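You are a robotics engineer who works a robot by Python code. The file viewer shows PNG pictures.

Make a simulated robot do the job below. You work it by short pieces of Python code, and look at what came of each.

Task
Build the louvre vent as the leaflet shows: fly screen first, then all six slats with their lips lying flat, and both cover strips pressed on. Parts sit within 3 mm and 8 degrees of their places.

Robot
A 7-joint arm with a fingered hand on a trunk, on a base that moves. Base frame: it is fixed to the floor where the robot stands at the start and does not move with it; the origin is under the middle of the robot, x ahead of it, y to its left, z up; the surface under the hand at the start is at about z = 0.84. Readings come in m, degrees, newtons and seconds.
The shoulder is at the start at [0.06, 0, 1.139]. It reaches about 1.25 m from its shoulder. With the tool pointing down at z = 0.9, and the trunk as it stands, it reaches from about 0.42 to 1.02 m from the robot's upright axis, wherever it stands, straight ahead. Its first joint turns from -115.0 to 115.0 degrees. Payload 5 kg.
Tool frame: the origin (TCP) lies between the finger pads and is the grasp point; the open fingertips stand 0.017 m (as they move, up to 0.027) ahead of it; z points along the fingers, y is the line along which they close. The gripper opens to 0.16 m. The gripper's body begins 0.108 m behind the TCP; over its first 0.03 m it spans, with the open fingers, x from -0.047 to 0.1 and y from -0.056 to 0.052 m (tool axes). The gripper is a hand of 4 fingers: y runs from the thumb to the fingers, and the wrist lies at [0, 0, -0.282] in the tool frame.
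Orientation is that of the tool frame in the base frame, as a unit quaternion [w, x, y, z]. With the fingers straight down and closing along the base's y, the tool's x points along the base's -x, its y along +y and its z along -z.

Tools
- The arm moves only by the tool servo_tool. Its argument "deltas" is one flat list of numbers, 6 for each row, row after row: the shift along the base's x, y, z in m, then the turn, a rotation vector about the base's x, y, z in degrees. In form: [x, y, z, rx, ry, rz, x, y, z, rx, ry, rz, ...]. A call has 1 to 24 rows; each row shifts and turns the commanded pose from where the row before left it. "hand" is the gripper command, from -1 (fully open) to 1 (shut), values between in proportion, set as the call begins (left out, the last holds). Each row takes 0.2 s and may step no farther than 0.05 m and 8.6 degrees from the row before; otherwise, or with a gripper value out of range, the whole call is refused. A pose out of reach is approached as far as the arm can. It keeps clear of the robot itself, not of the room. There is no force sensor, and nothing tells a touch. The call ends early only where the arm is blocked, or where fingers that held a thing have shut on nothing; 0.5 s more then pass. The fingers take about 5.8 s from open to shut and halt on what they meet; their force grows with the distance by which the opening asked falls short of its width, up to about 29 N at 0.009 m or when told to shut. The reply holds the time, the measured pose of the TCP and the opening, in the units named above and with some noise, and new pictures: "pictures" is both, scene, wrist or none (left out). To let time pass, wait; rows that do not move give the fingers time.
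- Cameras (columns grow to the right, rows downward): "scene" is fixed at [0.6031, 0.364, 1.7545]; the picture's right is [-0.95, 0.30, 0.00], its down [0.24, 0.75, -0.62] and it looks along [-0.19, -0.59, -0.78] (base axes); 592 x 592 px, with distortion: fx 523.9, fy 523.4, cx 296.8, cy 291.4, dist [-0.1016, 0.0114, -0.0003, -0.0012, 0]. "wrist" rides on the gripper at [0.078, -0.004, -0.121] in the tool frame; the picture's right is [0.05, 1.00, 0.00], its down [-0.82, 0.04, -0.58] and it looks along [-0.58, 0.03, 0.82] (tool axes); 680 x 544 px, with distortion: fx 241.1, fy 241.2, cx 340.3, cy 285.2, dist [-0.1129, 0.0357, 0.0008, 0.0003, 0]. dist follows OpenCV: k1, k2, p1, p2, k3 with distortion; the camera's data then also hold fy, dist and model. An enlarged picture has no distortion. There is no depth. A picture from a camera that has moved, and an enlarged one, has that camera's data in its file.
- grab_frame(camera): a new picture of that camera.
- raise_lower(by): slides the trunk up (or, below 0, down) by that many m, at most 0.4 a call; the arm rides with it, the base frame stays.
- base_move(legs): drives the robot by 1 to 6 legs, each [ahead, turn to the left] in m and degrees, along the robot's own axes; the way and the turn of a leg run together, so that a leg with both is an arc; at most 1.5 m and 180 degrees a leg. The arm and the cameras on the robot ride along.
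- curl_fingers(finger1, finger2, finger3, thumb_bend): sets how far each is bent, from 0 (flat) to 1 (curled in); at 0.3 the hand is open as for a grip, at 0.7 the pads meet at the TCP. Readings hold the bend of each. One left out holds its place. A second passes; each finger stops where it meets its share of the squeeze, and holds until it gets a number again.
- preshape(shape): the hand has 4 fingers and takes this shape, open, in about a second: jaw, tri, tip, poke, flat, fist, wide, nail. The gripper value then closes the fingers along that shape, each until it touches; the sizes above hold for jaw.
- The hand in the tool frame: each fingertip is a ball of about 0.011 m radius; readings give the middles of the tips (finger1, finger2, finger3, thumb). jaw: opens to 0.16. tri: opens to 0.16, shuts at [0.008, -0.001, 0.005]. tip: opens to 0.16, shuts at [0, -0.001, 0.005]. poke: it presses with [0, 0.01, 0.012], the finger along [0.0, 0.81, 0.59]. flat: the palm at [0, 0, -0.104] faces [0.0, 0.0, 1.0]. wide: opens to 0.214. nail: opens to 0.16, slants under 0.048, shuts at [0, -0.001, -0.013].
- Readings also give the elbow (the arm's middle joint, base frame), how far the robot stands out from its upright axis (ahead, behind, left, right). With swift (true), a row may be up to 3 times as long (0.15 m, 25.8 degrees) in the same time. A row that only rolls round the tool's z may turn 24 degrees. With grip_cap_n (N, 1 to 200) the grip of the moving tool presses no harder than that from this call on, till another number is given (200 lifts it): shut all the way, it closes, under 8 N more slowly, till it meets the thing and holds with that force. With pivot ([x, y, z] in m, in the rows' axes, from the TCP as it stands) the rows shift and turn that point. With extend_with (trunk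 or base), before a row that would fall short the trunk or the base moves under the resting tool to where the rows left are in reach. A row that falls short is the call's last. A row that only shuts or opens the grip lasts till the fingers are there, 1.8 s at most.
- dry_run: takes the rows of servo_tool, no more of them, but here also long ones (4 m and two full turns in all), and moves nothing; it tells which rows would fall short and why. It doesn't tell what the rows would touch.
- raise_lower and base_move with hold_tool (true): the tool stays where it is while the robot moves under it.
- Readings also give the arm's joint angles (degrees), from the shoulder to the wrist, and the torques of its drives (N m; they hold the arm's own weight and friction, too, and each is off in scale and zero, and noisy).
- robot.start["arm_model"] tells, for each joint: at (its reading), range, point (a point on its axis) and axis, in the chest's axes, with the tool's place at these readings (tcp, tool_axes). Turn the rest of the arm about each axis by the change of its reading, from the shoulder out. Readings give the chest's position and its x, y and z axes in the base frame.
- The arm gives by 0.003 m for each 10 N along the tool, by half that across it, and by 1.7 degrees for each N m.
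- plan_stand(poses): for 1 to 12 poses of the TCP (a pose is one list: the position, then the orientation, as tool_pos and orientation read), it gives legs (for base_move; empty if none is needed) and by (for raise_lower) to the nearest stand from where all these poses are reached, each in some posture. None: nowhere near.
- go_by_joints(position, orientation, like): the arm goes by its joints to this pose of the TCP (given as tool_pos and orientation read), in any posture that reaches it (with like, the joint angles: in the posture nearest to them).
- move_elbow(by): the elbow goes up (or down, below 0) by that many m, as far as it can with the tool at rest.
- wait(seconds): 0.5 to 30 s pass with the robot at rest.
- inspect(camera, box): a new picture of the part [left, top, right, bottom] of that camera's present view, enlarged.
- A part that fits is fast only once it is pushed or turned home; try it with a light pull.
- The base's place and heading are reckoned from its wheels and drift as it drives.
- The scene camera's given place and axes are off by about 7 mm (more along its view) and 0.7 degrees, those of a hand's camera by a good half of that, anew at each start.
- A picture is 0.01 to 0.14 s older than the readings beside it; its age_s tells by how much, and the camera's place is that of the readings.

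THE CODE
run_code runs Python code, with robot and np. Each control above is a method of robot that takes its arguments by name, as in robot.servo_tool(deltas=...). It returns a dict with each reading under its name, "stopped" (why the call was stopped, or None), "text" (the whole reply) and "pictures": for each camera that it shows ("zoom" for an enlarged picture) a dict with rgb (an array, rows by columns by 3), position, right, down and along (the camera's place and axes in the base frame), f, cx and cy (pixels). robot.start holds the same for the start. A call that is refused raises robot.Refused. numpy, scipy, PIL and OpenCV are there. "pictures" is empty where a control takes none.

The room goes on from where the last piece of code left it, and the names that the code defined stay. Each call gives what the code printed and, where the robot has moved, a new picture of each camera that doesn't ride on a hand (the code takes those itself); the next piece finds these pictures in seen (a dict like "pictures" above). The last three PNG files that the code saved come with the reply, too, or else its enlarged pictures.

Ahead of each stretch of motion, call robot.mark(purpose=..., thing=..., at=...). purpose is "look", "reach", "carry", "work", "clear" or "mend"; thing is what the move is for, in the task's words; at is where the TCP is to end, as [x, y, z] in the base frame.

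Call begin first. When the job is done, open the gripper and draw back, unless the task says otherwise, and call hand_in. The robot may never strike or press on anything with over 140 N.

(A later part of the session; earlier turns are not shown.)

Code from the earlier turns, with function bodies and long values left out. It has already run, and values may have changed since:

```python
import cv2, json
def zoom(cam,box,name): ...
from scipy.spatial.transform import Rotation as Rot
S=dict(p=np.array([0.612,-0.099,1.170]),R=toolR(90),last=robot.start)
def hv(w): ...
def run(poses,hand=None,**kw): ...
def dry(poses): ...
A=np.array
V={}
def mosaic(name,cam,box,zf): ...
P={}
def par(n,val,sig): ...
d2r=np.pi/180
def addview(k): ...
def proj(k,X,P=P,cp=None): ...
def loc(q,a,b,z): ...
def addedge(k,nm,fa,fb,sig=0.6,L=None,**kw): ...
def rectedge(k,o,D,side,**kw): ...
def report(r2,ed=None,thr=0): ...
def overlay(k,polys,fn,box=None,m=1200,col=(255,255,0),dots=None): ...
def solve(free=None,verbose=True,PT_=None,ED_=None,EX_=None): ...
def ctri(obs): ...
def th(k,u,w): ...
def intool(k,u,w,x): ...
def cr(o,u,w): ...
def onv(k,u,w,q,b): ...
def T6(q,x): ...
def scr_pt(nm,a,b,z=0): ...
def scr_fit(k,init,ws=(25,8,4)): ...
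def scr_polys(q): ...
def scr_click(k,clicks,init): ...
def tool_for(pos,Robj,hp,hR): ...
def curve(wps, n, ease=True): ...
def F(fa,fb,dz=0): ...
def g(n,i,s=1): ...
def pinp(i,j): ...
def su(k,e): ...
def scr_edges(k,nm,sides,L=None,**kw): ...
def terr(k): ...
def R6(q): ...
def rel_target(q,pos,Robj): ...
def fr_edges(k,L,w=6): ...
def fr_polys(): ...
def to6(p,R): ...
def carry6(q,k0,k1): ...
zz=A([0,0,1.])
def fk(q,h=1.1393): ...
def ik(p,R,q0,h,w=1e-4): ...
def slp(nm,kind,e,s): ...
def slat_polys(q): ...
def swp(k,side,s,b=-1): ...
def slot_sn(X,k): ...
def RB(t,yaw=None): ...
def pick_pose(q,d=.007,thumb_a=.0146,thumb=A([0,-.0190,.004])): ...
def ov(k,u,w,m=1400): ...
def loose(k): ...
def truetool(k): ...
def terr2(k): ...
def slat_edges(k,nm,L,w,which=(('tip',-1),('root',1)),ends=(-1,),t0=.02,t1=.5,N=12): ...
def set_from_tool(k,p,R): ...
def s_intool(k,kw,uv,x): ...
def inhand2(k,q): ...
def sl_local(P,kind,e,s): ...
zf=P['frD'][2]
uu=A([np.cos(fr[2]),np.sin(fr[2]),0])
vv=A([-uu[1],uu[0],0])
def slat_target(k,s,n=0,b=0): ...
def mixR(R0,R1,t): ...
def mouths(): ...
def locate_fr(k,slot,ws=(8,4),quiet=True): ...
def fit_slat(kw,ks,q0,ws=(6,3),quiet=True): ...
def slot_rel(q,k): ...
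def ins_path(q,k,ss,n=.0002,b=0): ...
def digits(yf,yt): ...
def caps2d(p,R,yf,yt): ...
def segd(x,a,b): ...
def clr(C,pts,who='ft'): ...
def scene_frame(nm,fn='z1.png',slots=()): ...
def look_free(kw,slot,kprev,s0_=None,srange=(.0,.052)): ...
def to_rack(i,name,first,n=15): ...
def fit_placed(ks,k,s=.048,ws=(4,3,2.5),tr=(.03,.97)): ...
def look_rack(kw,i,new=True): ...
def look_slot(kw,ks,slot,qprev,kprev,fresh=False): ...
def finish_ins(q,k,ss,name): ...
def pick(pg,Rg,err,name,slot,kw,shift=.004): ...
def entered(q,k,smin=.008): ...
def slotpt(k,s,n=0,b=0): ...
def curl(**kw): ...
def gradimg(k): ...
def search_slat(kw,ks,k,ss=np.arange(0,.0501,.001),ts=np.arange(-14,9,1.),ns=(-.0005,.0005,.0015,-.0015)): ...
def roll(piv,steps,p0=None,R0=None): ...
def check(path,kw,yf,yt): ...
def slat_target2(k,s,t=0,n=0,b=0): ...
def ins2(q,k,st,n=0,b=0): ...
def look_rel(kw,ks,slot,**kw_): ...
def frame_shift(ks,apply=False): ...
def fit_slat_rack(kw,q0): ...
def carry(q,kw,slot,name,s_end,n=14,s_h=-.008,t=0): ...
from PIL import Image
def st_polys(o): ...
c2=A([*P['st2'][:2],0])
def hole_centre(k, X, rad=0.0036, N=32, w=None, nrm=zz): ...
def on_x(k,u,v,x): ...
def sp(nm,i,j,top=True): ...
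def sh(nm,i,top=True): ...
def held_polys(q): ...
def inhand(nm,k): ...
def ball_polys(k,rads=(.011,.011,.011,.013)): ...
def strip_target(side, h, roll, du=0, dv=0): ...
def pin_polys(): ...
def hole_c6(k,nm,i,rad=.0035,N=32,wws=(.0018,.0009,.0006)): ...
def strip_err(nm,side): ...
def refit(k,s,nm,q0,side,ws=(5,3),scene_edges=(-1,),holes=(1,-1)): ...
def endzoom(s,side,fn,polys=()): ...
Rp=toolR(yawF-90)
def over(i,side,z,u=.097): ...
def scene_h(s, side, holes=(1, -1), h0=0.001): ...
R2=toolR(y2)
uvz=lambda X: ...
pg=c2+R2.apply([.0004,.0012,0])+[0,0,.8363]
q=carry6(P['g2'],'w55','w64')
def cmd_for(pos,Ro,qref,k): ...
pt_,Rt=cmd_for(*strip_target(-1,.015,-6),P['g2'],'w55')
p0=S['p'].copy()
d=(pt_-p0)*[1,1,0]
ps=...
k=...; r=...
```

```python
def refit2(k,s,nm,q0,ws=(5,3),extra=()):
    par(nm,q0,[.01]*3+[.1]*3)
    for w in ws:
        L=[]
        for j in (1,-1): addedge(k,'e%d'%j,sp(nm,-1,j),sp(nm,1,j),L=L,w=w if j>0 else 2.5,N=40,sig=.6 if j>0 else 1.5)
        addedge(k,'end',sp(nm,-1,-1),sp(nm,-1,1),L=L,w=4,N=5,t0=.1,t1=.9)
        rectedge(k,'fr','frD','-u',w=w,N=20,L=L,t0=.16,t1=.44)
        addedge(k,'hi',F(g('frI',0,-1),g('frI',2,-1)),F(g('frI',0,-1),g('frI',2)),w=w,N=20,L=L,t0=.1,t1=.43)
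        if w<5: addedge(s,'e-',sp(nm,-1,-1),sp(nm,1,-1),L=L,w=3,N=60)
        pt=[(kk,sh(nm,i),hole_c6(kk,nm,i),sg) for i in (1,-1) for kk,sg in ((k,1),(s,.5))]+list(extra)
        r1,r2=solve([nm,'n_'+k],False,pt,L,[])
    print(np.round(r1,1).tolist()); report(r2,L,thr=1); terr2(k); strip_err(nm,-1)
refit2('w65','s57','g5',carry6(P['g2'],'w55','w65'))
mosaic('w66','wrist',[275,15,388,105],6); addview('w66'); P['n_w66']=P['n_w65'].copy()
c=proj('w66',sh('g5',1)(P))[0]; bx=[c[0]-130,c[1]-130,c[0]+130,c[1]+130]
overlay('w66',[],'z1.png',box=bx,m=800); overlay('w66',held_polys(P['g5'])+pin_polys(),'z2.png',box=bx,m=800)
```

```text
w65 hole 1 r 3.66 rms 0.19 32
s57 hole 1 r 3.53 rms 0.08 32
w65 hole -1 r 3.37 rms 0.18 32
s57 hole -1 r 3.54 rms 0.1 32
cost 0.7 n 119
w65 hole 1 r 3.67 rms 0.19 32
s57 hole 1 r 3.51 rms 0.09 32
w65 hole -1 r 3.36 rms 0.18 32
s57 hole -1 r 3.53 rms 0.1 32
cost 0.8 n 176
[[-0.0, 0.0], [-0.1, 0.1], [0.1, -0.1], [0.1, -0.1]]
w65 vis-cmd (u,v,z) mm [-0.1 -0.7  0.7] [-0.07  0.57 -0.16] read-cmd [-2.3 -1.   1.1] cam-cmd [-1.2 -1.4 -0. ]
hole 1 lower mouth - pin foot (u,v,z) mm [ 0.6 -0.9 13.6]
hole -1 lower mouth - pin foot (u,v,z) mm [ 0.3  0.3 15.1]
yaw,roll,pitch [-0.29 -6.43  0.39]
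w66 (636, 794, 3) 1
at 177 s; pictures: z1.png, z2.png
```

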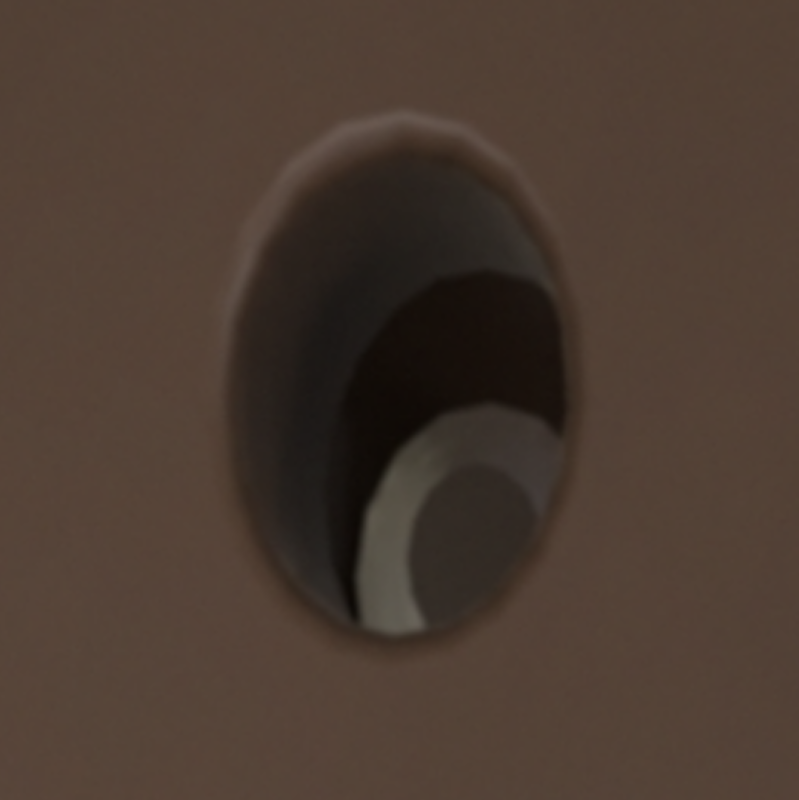

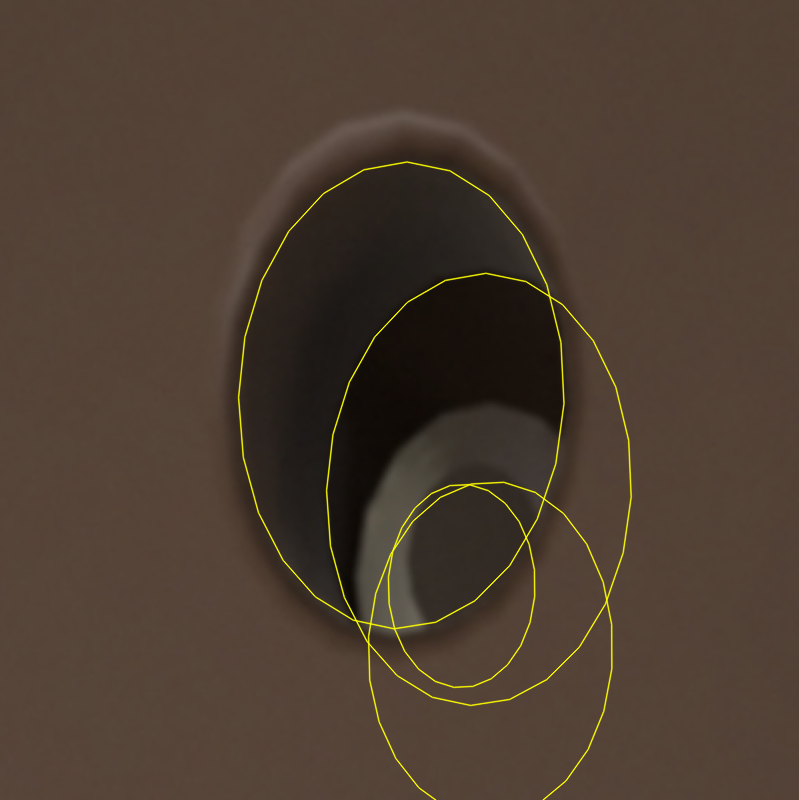

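```python
Rn=Rot.from_rotvec(zz*.25*d2r-vv*.33*d2r)*S['R']; pd=S['p']-uu*.0005+[0,0,-.0133]
r=run(curve([(pd+[0,0,.008],Rn),(pd,Rn)],5))
mosaic('w67','wrist',[130,20,560,440],3); par('n_w67',P['n_w65'],[.002]*3+[.2*d2r]*3)
mosaic('s58','scene',[255,185,400,270],6)
refit2('w67','s58','g6',carry6(P['g5'],'w65','w67'),ws=(6,4,3))
overlay('w67',[],'z1.png',m=1100); overlay('s58',[],'z2.png',m=1400)
```

```text
max row 0.0032 0.25
t 178.3 stop None pos [0.273, -0.4656, 0.893] err mm [0.3 0.9 1.4] rot [0.2  0.16 0.22] w 0.1289
   q [72.7, 75.3, 4.9, 106.6, -10.4, 0.7, 70.1] tq [0.18, -40.4, 2.75, -1.75, -0.1, 0.13, -0.06]
   tips [[0.0295, 0.1155, -0.0081], [-0.0004, 0.0206, -0.0107], [-0.0297, 0.1149, -0.0081], [0.0002, -0.0252, -0.0134]] bend [0.1, 0.7, 0.1, 0.55]
w67 (1383, 1443, 3) 9
s58 (599, 877, 3) 2
w67 hole 1 r 3.55 rms 0.15 32
s58 hole 1 r 3.52 rms 0.16 31
w67 hole -1 r 3.42 rms 0.23 32
s58 hole -1 r 3.54 rms 0.17 32
cost 2.1 n 121
w67 hole 1 r 3.56 rms 0.14 32
s58 hole 1 r 3.55 rms 0.17 31
w67 hole -1 r 3.4 rms 0.24 32
s58 hole -1 r 3.56 rms 0.17 32
cost 1.5 n 167
w67 hole 1 r 3.56 rms 0.14 32
s58 hole 1 r 3.56 rms 0.17 31
w67 hole -1 r 3.38 rms 0.26 32
s58 hole -1 r 3.54 rms 0.12 30
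cost 1.8 n 171
[[0.6, 0.1], [-0.1, 0.2], [-0.0, -0.1], [-0.0, 0.1]]
w67 e1 30 ends -0.6 0.7 mean 0.0
w67 e-1 25 ends 0.7 -0.1 mean 0.2
w67 vis-cmd (u,v,z) mm [-0.  -0.1  1.8] [0.12 0.47 0.01] read-cmd [-0.4  0.9  1.4] cam-cmd [ 0.  -0.2  2.4]
hole 1 lower mouth - pin foot (u,v,z) mm [ 0.4 -0.3  1.8]
hole -1 lower mouth - pin foot (u,v,z) mm [0.  0.1 2.5]
yaw,roll,pitch [-0.08 -5.51  0.17]
at 178 s; pictures: scene, z1.png, z2.png
```

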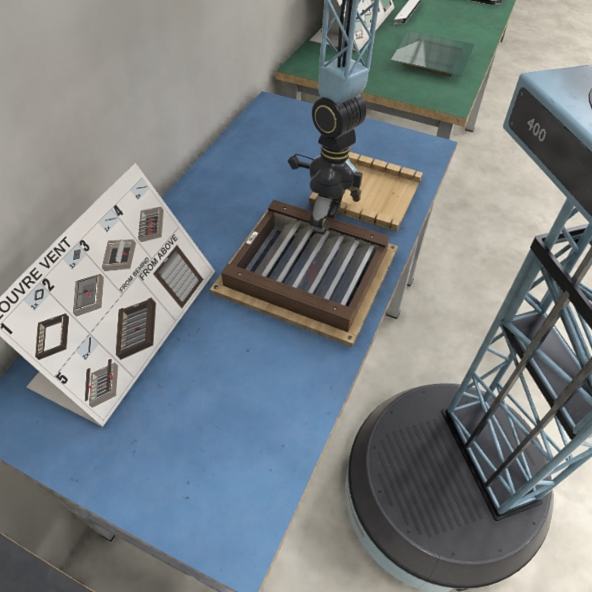

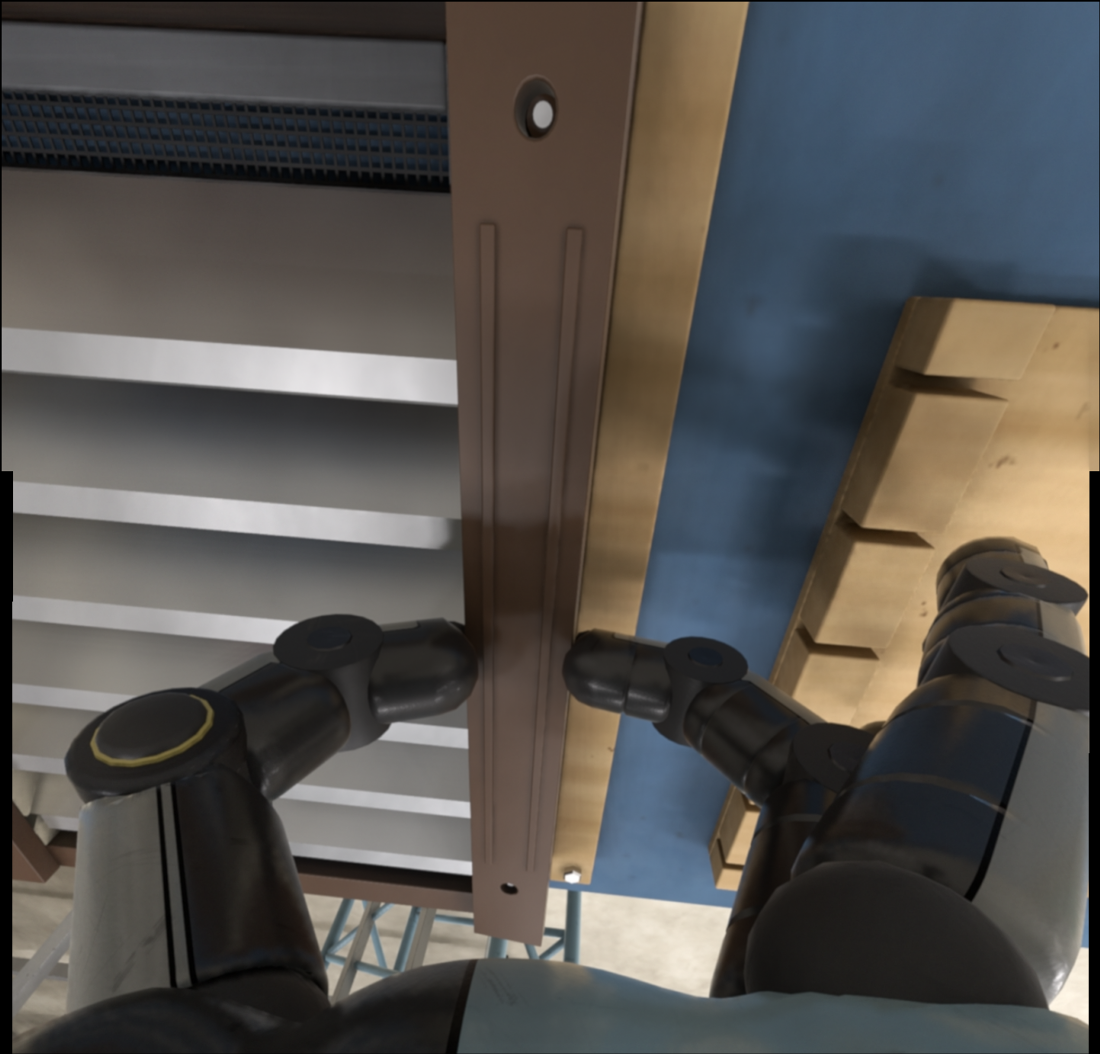

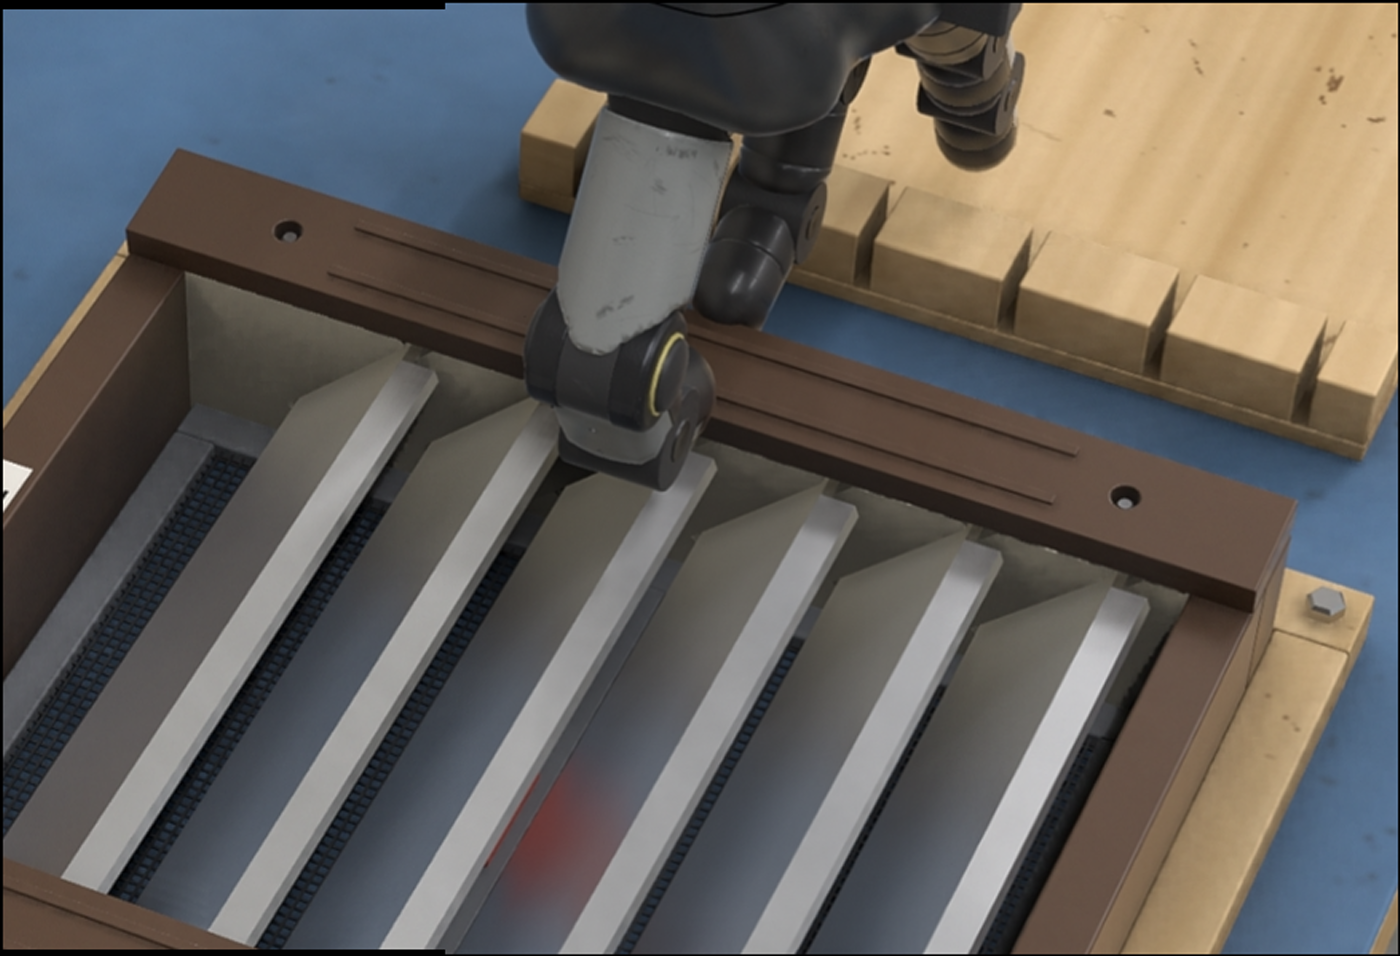

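```python
robot.mark(purpose='clear',thing='second cover strip',at=[float(x) for x in S['p']+[0,0,.02]])
r=run([(S['p'].copy(),S['R'])],hand=hv(.040))
mosaic('s59','scene',[255,185,400,270],6); q59=scene_h('s59',-1,h0=.002); endzoom('s59',-1,'z1.png')
assert r['shape']=='nail' and q59[:2].max()<.004
robot.mark(purpose='work',thing='second cover strip',at=[float(x) for x in over(1,-1,.896)])
p0=S['p'].copy(); top=over(1,-1,.908); R0_=S['R']
ps=[(p0+[0,0,.011],R0_)]+[(A([*(p0+(top-p0)*t)[:2],z]),mixR(R0_,Rp,t)) for t,z in ((.05,.910),(.18,.914),(.35,.915),(.52,.915),(.69,.915),(.84,.913),(.95,.910),(1,.905))]
ps+=[(over(1,-1,z),Rp) for z in (.900,.895,.891,.888,.886)]
r=run(ps,hand=hv(.006),grip_cap_n=200)
mosaic('s60','scene',[255,185,400,270],6); scene_h('s60',-1,holes=(-1,),h0=.001); endzoom('s60',-1,'z2.png')
mosaic('w68','wrist',[200,130,460,330],3); addview('w68'); overlay('w68',[],'z3.png',m=1000)
```

```text
t 179.9 stop None pos [0.2735, -0.4665, 0.8918] err mm [0.8 0.  0.2] rot [0.2  0.16 0.32] w 0.0396
   q [72.6, 75.4, 4.8, 106.6, -10.5, 0.6, 70.0] tq [1.07, -42.96, 0.86, -2.17, 0.03, 0.05, 0.03]
   tips [[0.0302, 0.1216, -0.0133], [-0.0002, 0.0308, -0.012], [-0.0294, 0.1239, -0.0154], [0.0006, -0.0328, -0.0134]] bend [0.03, 0.64, 0.03, 0.5]
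s59 (599, 877, 3) 2
cost 0.0 n 52
s59 hole 1 r 3.51 rms 0.16 28
s59 hole -1 r 3.54 rms 0.26 32
cost 0.7 n 57
s59 gap at sill pin, head pin, du (mm) [1.94 1.85 0.12] [[-0.8, -0.1], [0.7, 0.2]]
t 183.2 stop None pos [0.3462, -0.5289, 0.8934] err mm [0.7 0.4 7.4] rot [ 0.15  0.07 -0.01] w 0.0066
   q [62.2, 76.4, 0.7, 95.6, -4.9, 8.2, 74.1] tq [2.12, -36.78, -2.87, -4.43, -0.02, -0.59, 0.04]
   tips [[0.0303, 0.1172, -0.008], [-0.0001, 0.0064, -0.0166], [-0.0299, 0.1152, -0.0085], [-0.0003, -0.0122, -0.0192]] bend [0.08, 0.77, 0.1, 0.9]
s60 (599, 877, 3) 2
cost 0.1 n 56
s60 hole -1 r 3.57 rms 0.13 32
cost 0.1 n 58
s60 gap at sill pin, head pin, du (mm) [1.25 1.2  0.23] [[0.1, -0.1]]
w68 (642, 838, 3) 4
at 183 s; pictures: scene, z1.png, z2.png, z3.png
```

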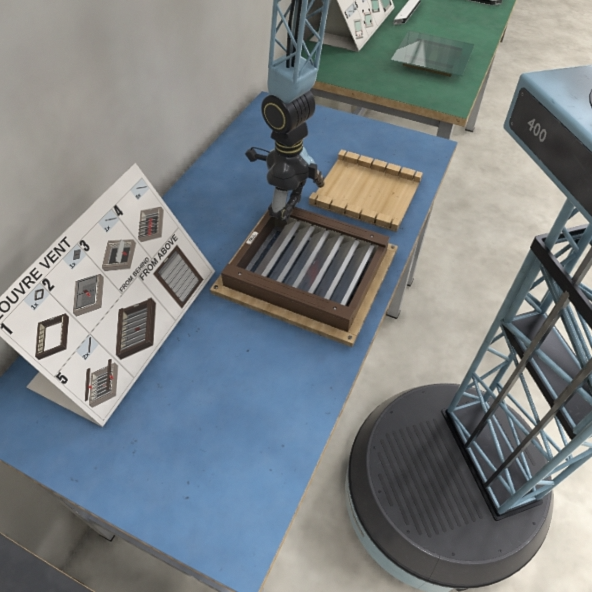

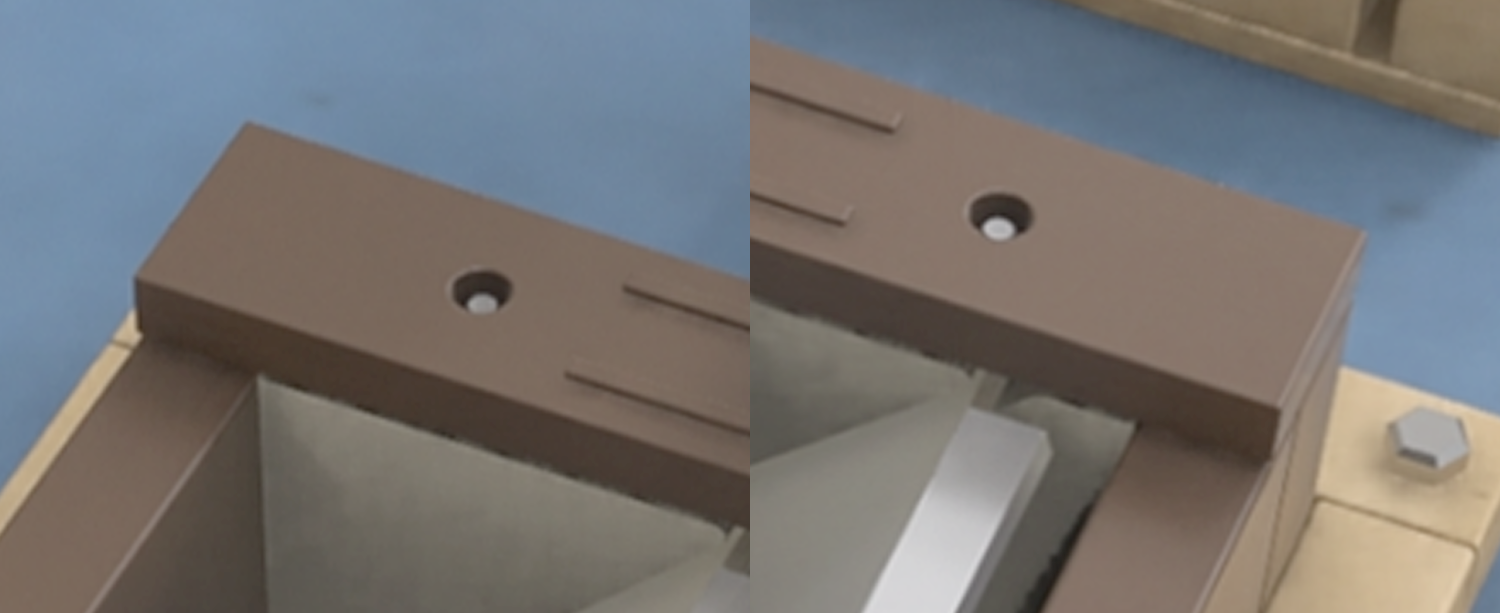

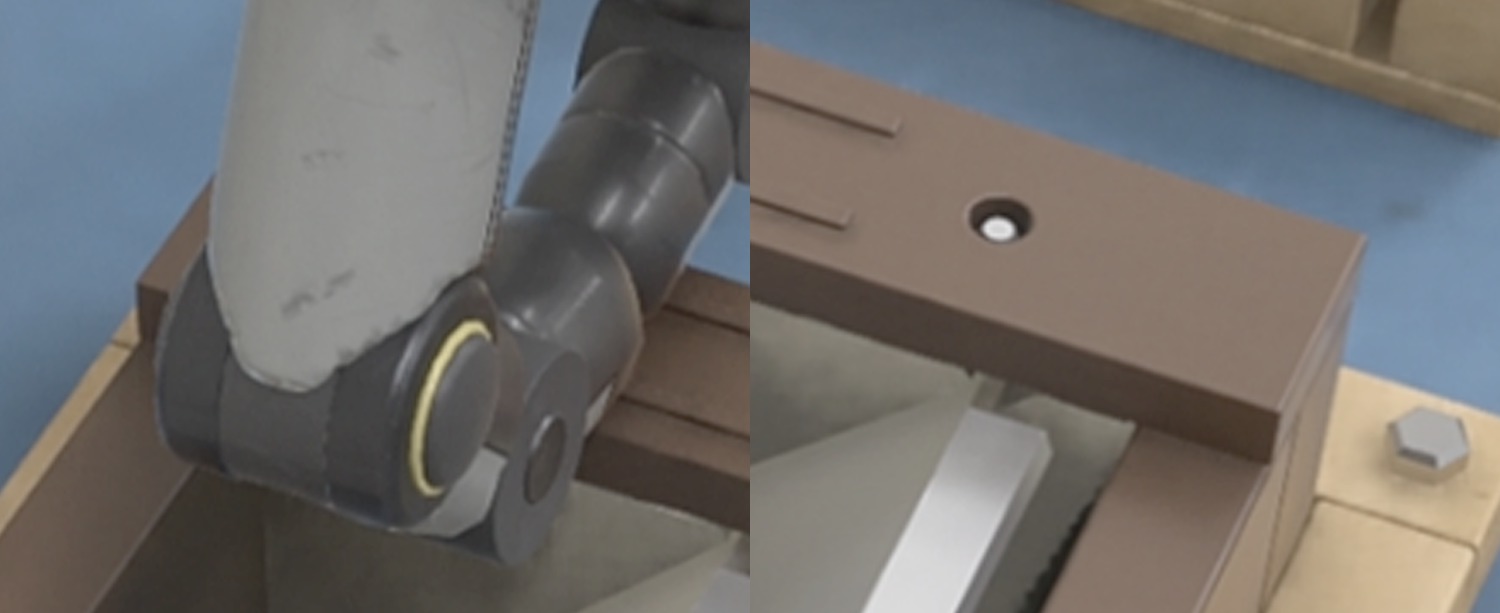

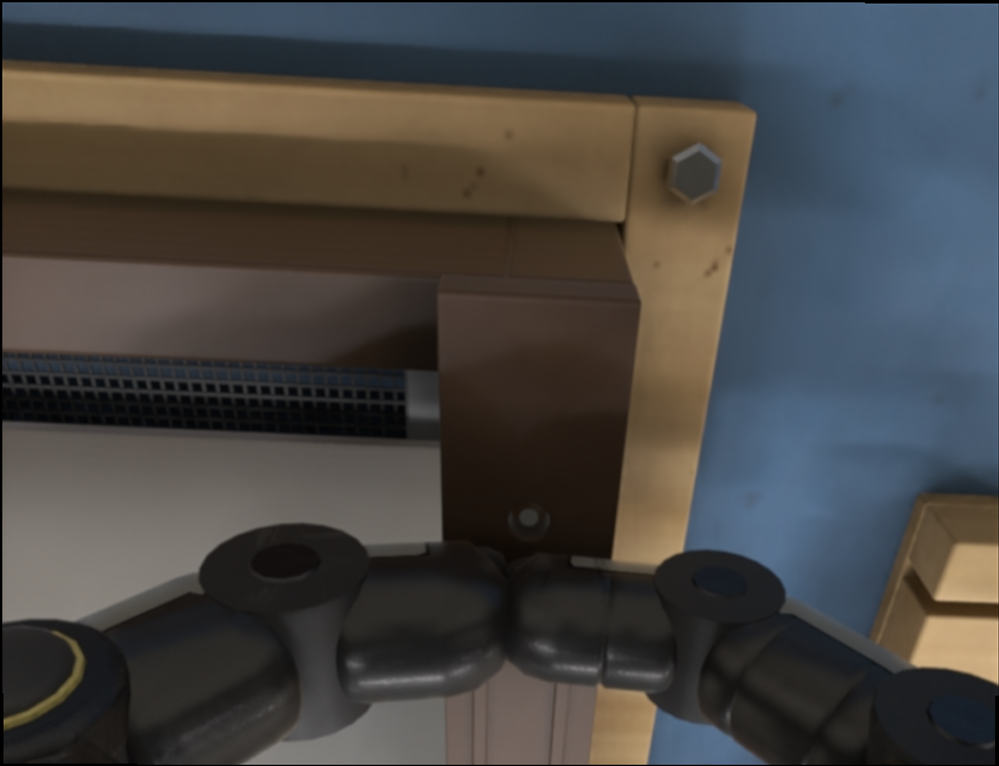

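```python
robot.mark(purpose='work',thing='second cover strip',at=[float(x) for x in over(-1,-1,.896)])
p0=S['p'].copy(); top=over(-1,-1,.908)
ps=[(A([*(p0+(top-p0)*t)[:2],z]),Rp) for t,z in ((0,.894),(0.01,.905),(.08,.913),(.22,.917),(.41,.918),(.6,.918),(.79,.917),(.93,.913),(1,.905))]
ps+=[(over(-1,-1,z),Rp) for z in (.898,.893,.889,.886,.884)]
r=run(ps)
mosaic('s61','scene',[215,185,400,335],6); scene_h('s61',-1,holes=(1,),h0=.001); endzoom('s61',-1,'z2.png')
def seam_profile(s,v,u0,u1,zs):
    img=V[s]['rgb'].astype(np.float32); out=[]
    for z in zs:
        X=A([loc(P['fr'],u,v,zf+z) for u in np.linspace(u0,u1,120)]); U=proj(s,X).astype(np.float32)
        out.append(cv2.remap(img,U[:,0][None],U[:,1][None],cv2.INTER_CUBIC)[0].mean(0))
    return A(out)
zs=np.arange(-.004,.0131,.0002)
im=np.full((700,1300,3),255,np.uint8)
for z in range(-4,14): cv2.line(im,(int((z+4)*70+40),0),(int((z+4)*70+40),680),(220,220,220)); cv2.putText(im,str(z),(int((z+4)*70+34),695),0,.5,(0,0,0))
for s,col in (('s42',(0,0,0)),('s48',(255,0,0)),('s54',(0,150,0))):
    pr=seam_profile(s,.1279,-.075,-.04,zs)[:,0]; pr=pr/pr[:8].mean()
    cv2.polylines(im,[np.c_[(zs*1e3+4)*70+40,600-(pr-.9)*700].astype(np.int32)],False,col,2,cv2.LINE_AA)
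Image.fromarray(im).save('z1.png')
mosaic('w69','wrist',[200,130,460,400],3); addview('w69'); overlay('w69',[],'z3.png',m=1000)
```

```text
t 186.6 stop None pos [0.1999, -0.401, 0.8952] err mm [ 0.2  0.3 11.2] rot [-0.15 -0.07 -0.01] w 0.0109
   q [67.8, 75.2, -2.6, 118.7, -10.4, -14.4, 72.9] tq [1.07, -25.28, -1.75, -0.09, 0.22, 0.57, 0.03]
   tips [[0.0294, 0.1243, -0.0138], [0.0, 0.0141, -0.0133], [-0.0299, 0.1258, -0.015], [0.0006, -0.0148, -0.0158]] bend [0.01, 0.74, 0.02, 0.87]
s61 (910, 1120, 3) 4
cost 0.2 n 54
s61 hole 1 r 3.64 rms 0.22 32
cost 0.2 n 56
s61 gap at sill pin, head pin, du (mm) [ 1.43  1.08 -0.31] [[0.1, -0.3]]
w69 (866, 838, 3) 4
at 187 s; pictures: scene, z2.png, z1.png, z3.png
```

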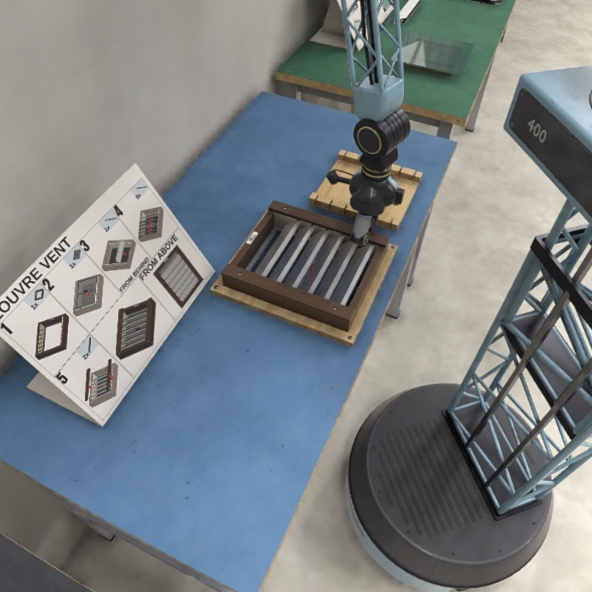

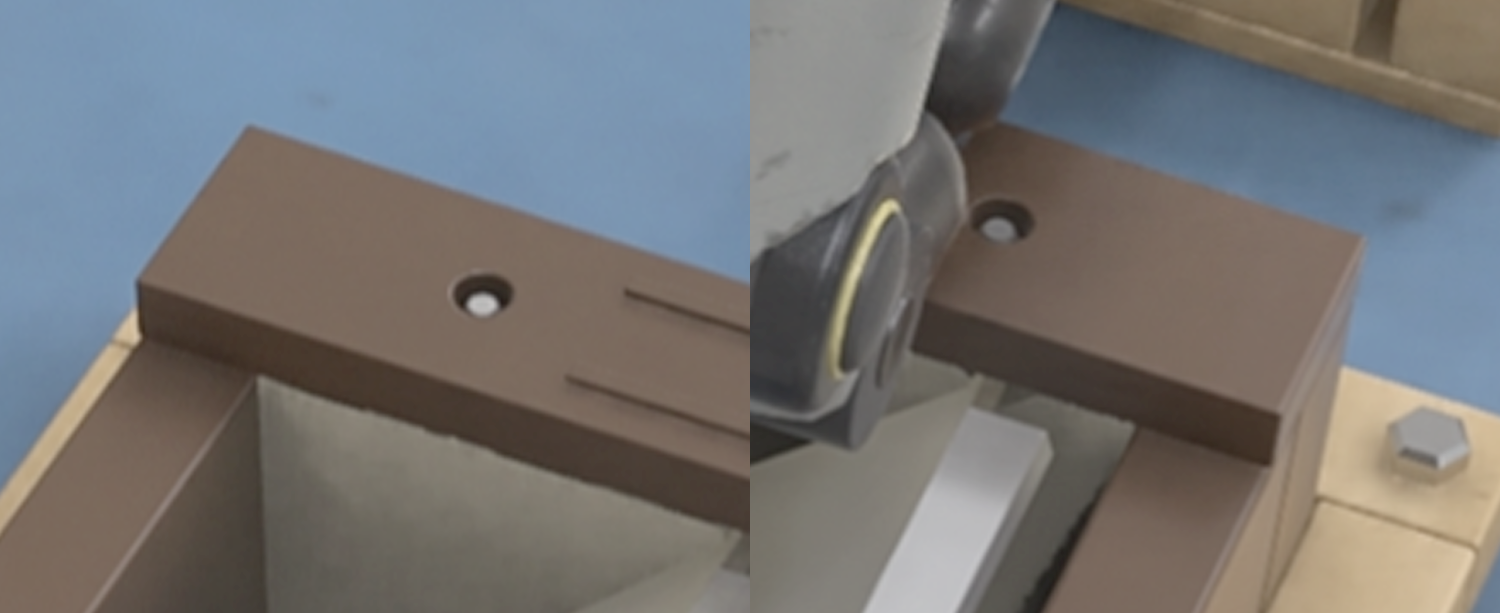

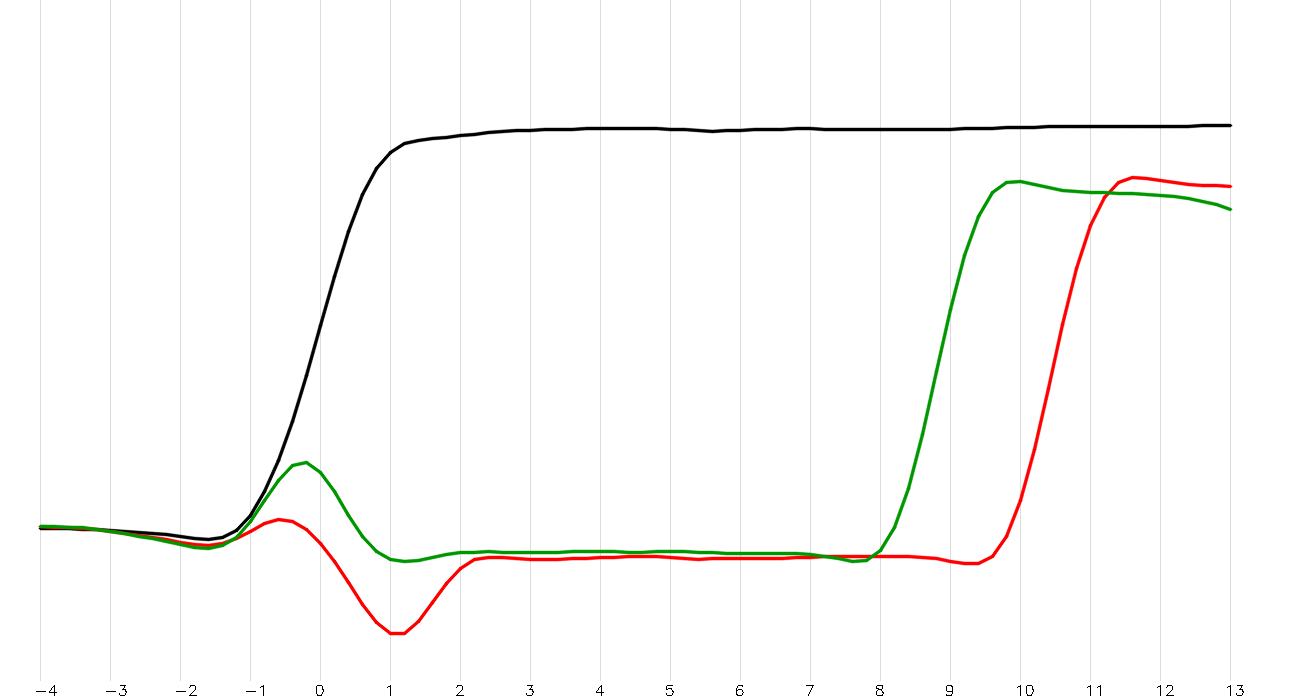

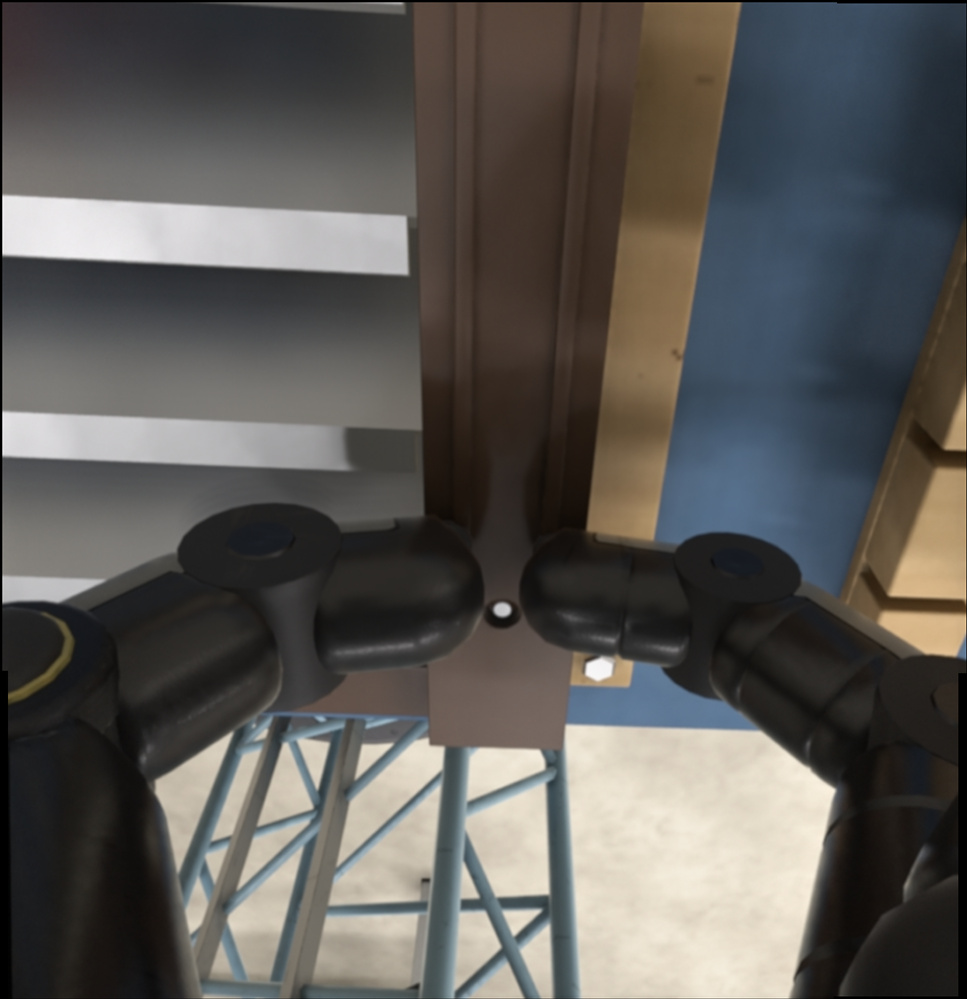

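```python
mid=over(0,-1,.8865)
robot.mark(purpose='work',thing='second cover strip (light pull to check it)',at=[float(x) for x in mid])
p0=S['p'].copy()
ps=[(A([*(p0+(mid-p0)*t)[:2],z]),Rp) for t,z in ((0,.897),(0.03,.906),(.15,.911),(.35,.913),(.58,.913),(.8,.912),(.95,.909),(1,.903),(1,.896),(1,.890),(1,.8865))]
r=run(ps,hand=hv(.040))
r=run([(mid,Rp)],hand=1.0,grip_cap_n=8)
r=run([(mid+[0,0,h],Rp) for h in (.0025,.005)])
mosaic('s62','scene',[215,185,400,335],6)
mosaic('w70','wrist',[215,225,445,315],6); addview('w70'); overlay('w70',[],'z1.png',m=1200)
endzoom('s62',-1,'z2.png'); scene_h('s62',-1,h0=.001)
```

```text
t 189.1 stop None pos [0.2731, -0.4638, 0.8877] err mm [0.5 1.5 1.2] rot [0.19 0.17 0.1 ] w 0.0394
   q [65.0, 75.5, -0.4, 107.6, -7.4, -3.0, 73.6] tq [0.4, -43.5, -1.19, -1.82, 0.14, -0.12, 0.05]
   tips [[0.0294, 0.1243, -0.0138], [0.0001, 0.0305, -0.0111], [-0.0299, 0.1258, -0.015], [0.0, -0.0328, -0.014]] bend [0.01, 0.64, 0.02, 0.5]
t 190.7 stop None pos [0.2715, -0.4657, 0.8867] err mm [-1.1 -0.4  0.2] rot [0.15 0.07 0.1 ] w 0.026
   q [65.1, 75.5, -0.4, 107.6, -7.5, -3.0, 73.5] tq [0.33, -41.23, 1.09, -1.12, -0.05, 0.27, 0.02]
   tips [[0.0301, 0.1132, -0.0046], [0.0001, 0.0232, -0.0118], [-0.0302, 0.1115, -0.005], [0.0001, -0.0264, -0.0144]] bend [0.12, 0.7, 0.13, 0.53]
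t 191.6 stop None pos [0.272, -0.4652, 0.8931] err mm [-0.6  0.1  1.6] rot [ 0.11 -0.04 -0.01] w 0.023
   q [65.1, 74.8, -0.4, 108.2, -7.4, -3.0, 73.4] tq [-1.1, -41.03, 1.08, -1.4, 0.08, -0.08, 0.09]
   tips [[0.0295, 0.0958, 0.0036], [0.0003, 0.0208, -0.0118], [-0.0294, 0.0972, 0.0035], [-0.0001, -0.025, -0.0142]] bend [0.26, 0.7, 0.25, 0.54]
s62 (910, 1120, 3) 4
w70 (566, 1425, 3) 3
cost 0.1 n 55
s62 hole 1 r 3.63 rms 0.23 32
s62 hole -1 r 3.6 rms 0.12 32
cost 1.0 n 59
s62 gap at sill pin, head pin, du (mm) [1.26 1.14 0.02] [[-0.9, -0.3], [0.9, 0.2]]
at 192 s; pictures: scene, z1.png, z2.png
```

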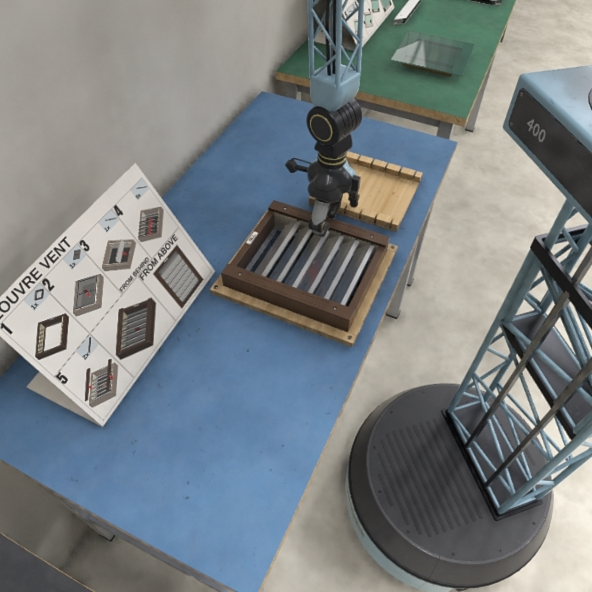

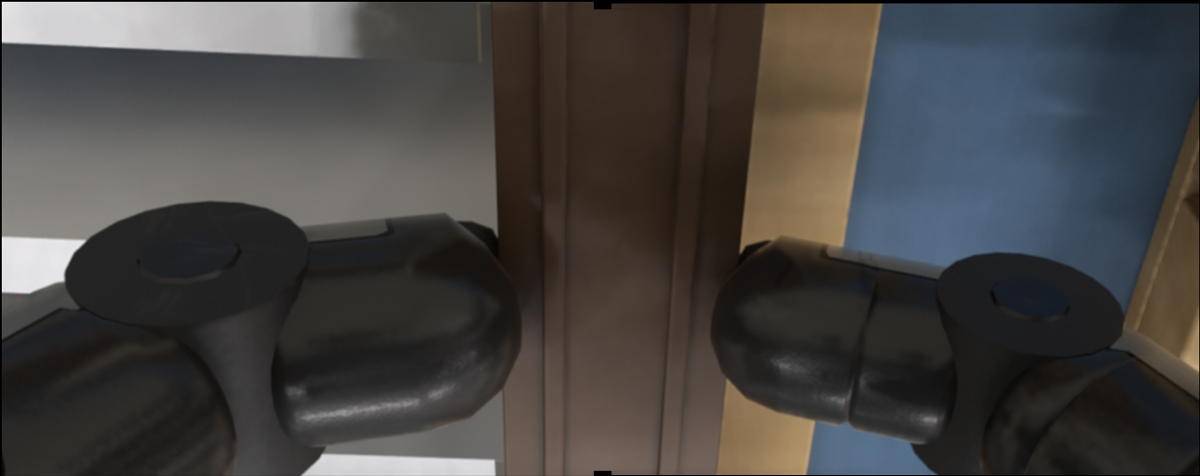

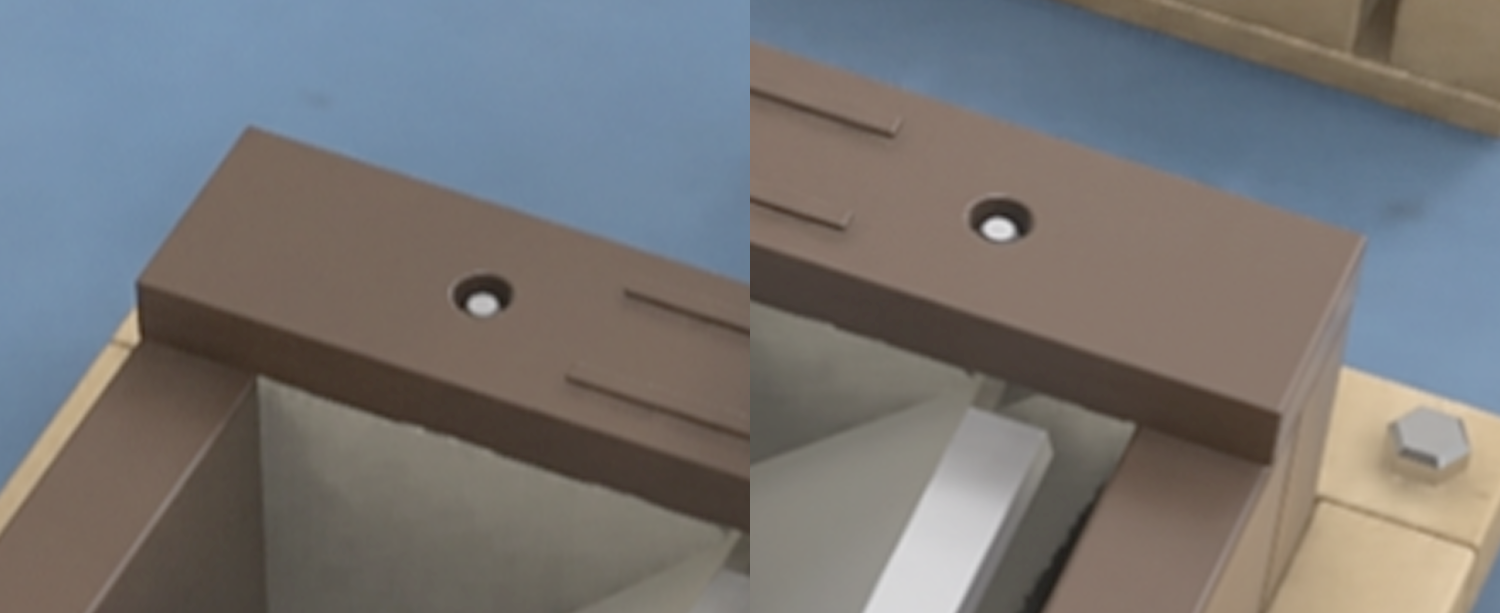

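```python
p0=S['p'].copy()
robot.mark(purpose='clear',thing='louvre vent',at=[float(x) for x in p0+[0,0,.18]])
r=run([(p0+[0,0,h],Rp) for h in (.0015,.010,.032,.06,.088,.114,.137,.156,.170,.178,.18)],hand=-1.0,grip_cap_n=200)
mosaic('s63','scene',[205,185,400,345],6); overlay('s63',[],'z1.png',m=1400)
scene_h('s63',1,h0=.001); scene_h('s63',-1,h0=.001)
for k in range(6): fit_placed('s63',k,tr=(.08,.92))
mosaic('w71','wrist',[130,60,430,400],4); addview('w71'); overlay('w71',[],'z2.png',m=1300)
zoom('scene',[105,235,215,365],'z3.png')
```

```text
t 194.4 stop None pos [0.2719, -0.465, 1.0724] err mm [-0.7  0.3  0.9] rot [ 0.15  0.07 -0.01] w 0.154
   q [66.0, 53.7, 0.5, 121.3, -5.5, 5.2, 71.0] tq [0.86, -39.1, -0.59, -4.62, -0.03, 0.03, 0.04]
   tips [[0.0302, 0.1252, -0.0145], [-0.0001, 0.0905, 0.0053], [-0.0301, 0.1205, -0.0108], [0.0005, -0.0879, 0.0048]] bend [0.01, 0.3, 0.04, 0.33]
s63 (971, 1180, 3) 6
cost 0.2 n 63
s63 hole 1 r 3.52 rms 0.1 32
s63 hole -1 r 3.59 rms 0.09 32
cost 1.6 n 67
s63 gap at sill pin, head pin, du (mm) [1.41 0.87 0.34] [[-1.2, -0.3], [1.1, 0.3]]
cost 0.0 n 63
s63 hole 1 r 3.61 rms 0.21 32
s63 hole -1 r 3.59 rms 0.12 32
cost 0.9 n 67
s63 gap at sill pin, head pin, du (mm) [ 1.26  1.16 -0.01] [[-0.9, -0.4], [0.9, 0.2]]
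cost 1.7 n 82
cost 1.7 n 82
cost 1.7 n 82
slat 0 s ends [47.8 48.5] n -0.5 res [0.2, 0.1, 0.1, 0.4]
cost 1.3 n 64
cost 1.3 n 64
cost 1.3 n 64
slat 1 s ends [47.4 48.4] n -0.4 res [0.1, 0.2, 0.3]
cost 1.1 n 64
cost 1.1 n 64
cost 1.1 n 64
slat 2 s ends [47.5 48.4] n -0.5 res [0.1, 0.2, 0.3]
cost 1.2 n 64
cost 1.2 n 64
cost 1.2 n 64
slat 3 s ends [47.4 48.3] n -0.5 res [0.1, 0.2, 0.3]
cost 1.1 n 64
cost 1.1 n 64
cost 1.1 n 64
slat 4 s ends [47.6 48.2] n -0.5 res [0.1, 0.2, 0.3]
cost 1.8 n 60
cost 1.8 n 64
cost 1.8 n 64
slat 5 s ends [47.5 48. ] n -0.4 res [0.1, 0.3, 0.3]
w71 (1496, 1343, 3) 6
at 194 s; pictures: scene, z1.png, z2.png, z3.png
```

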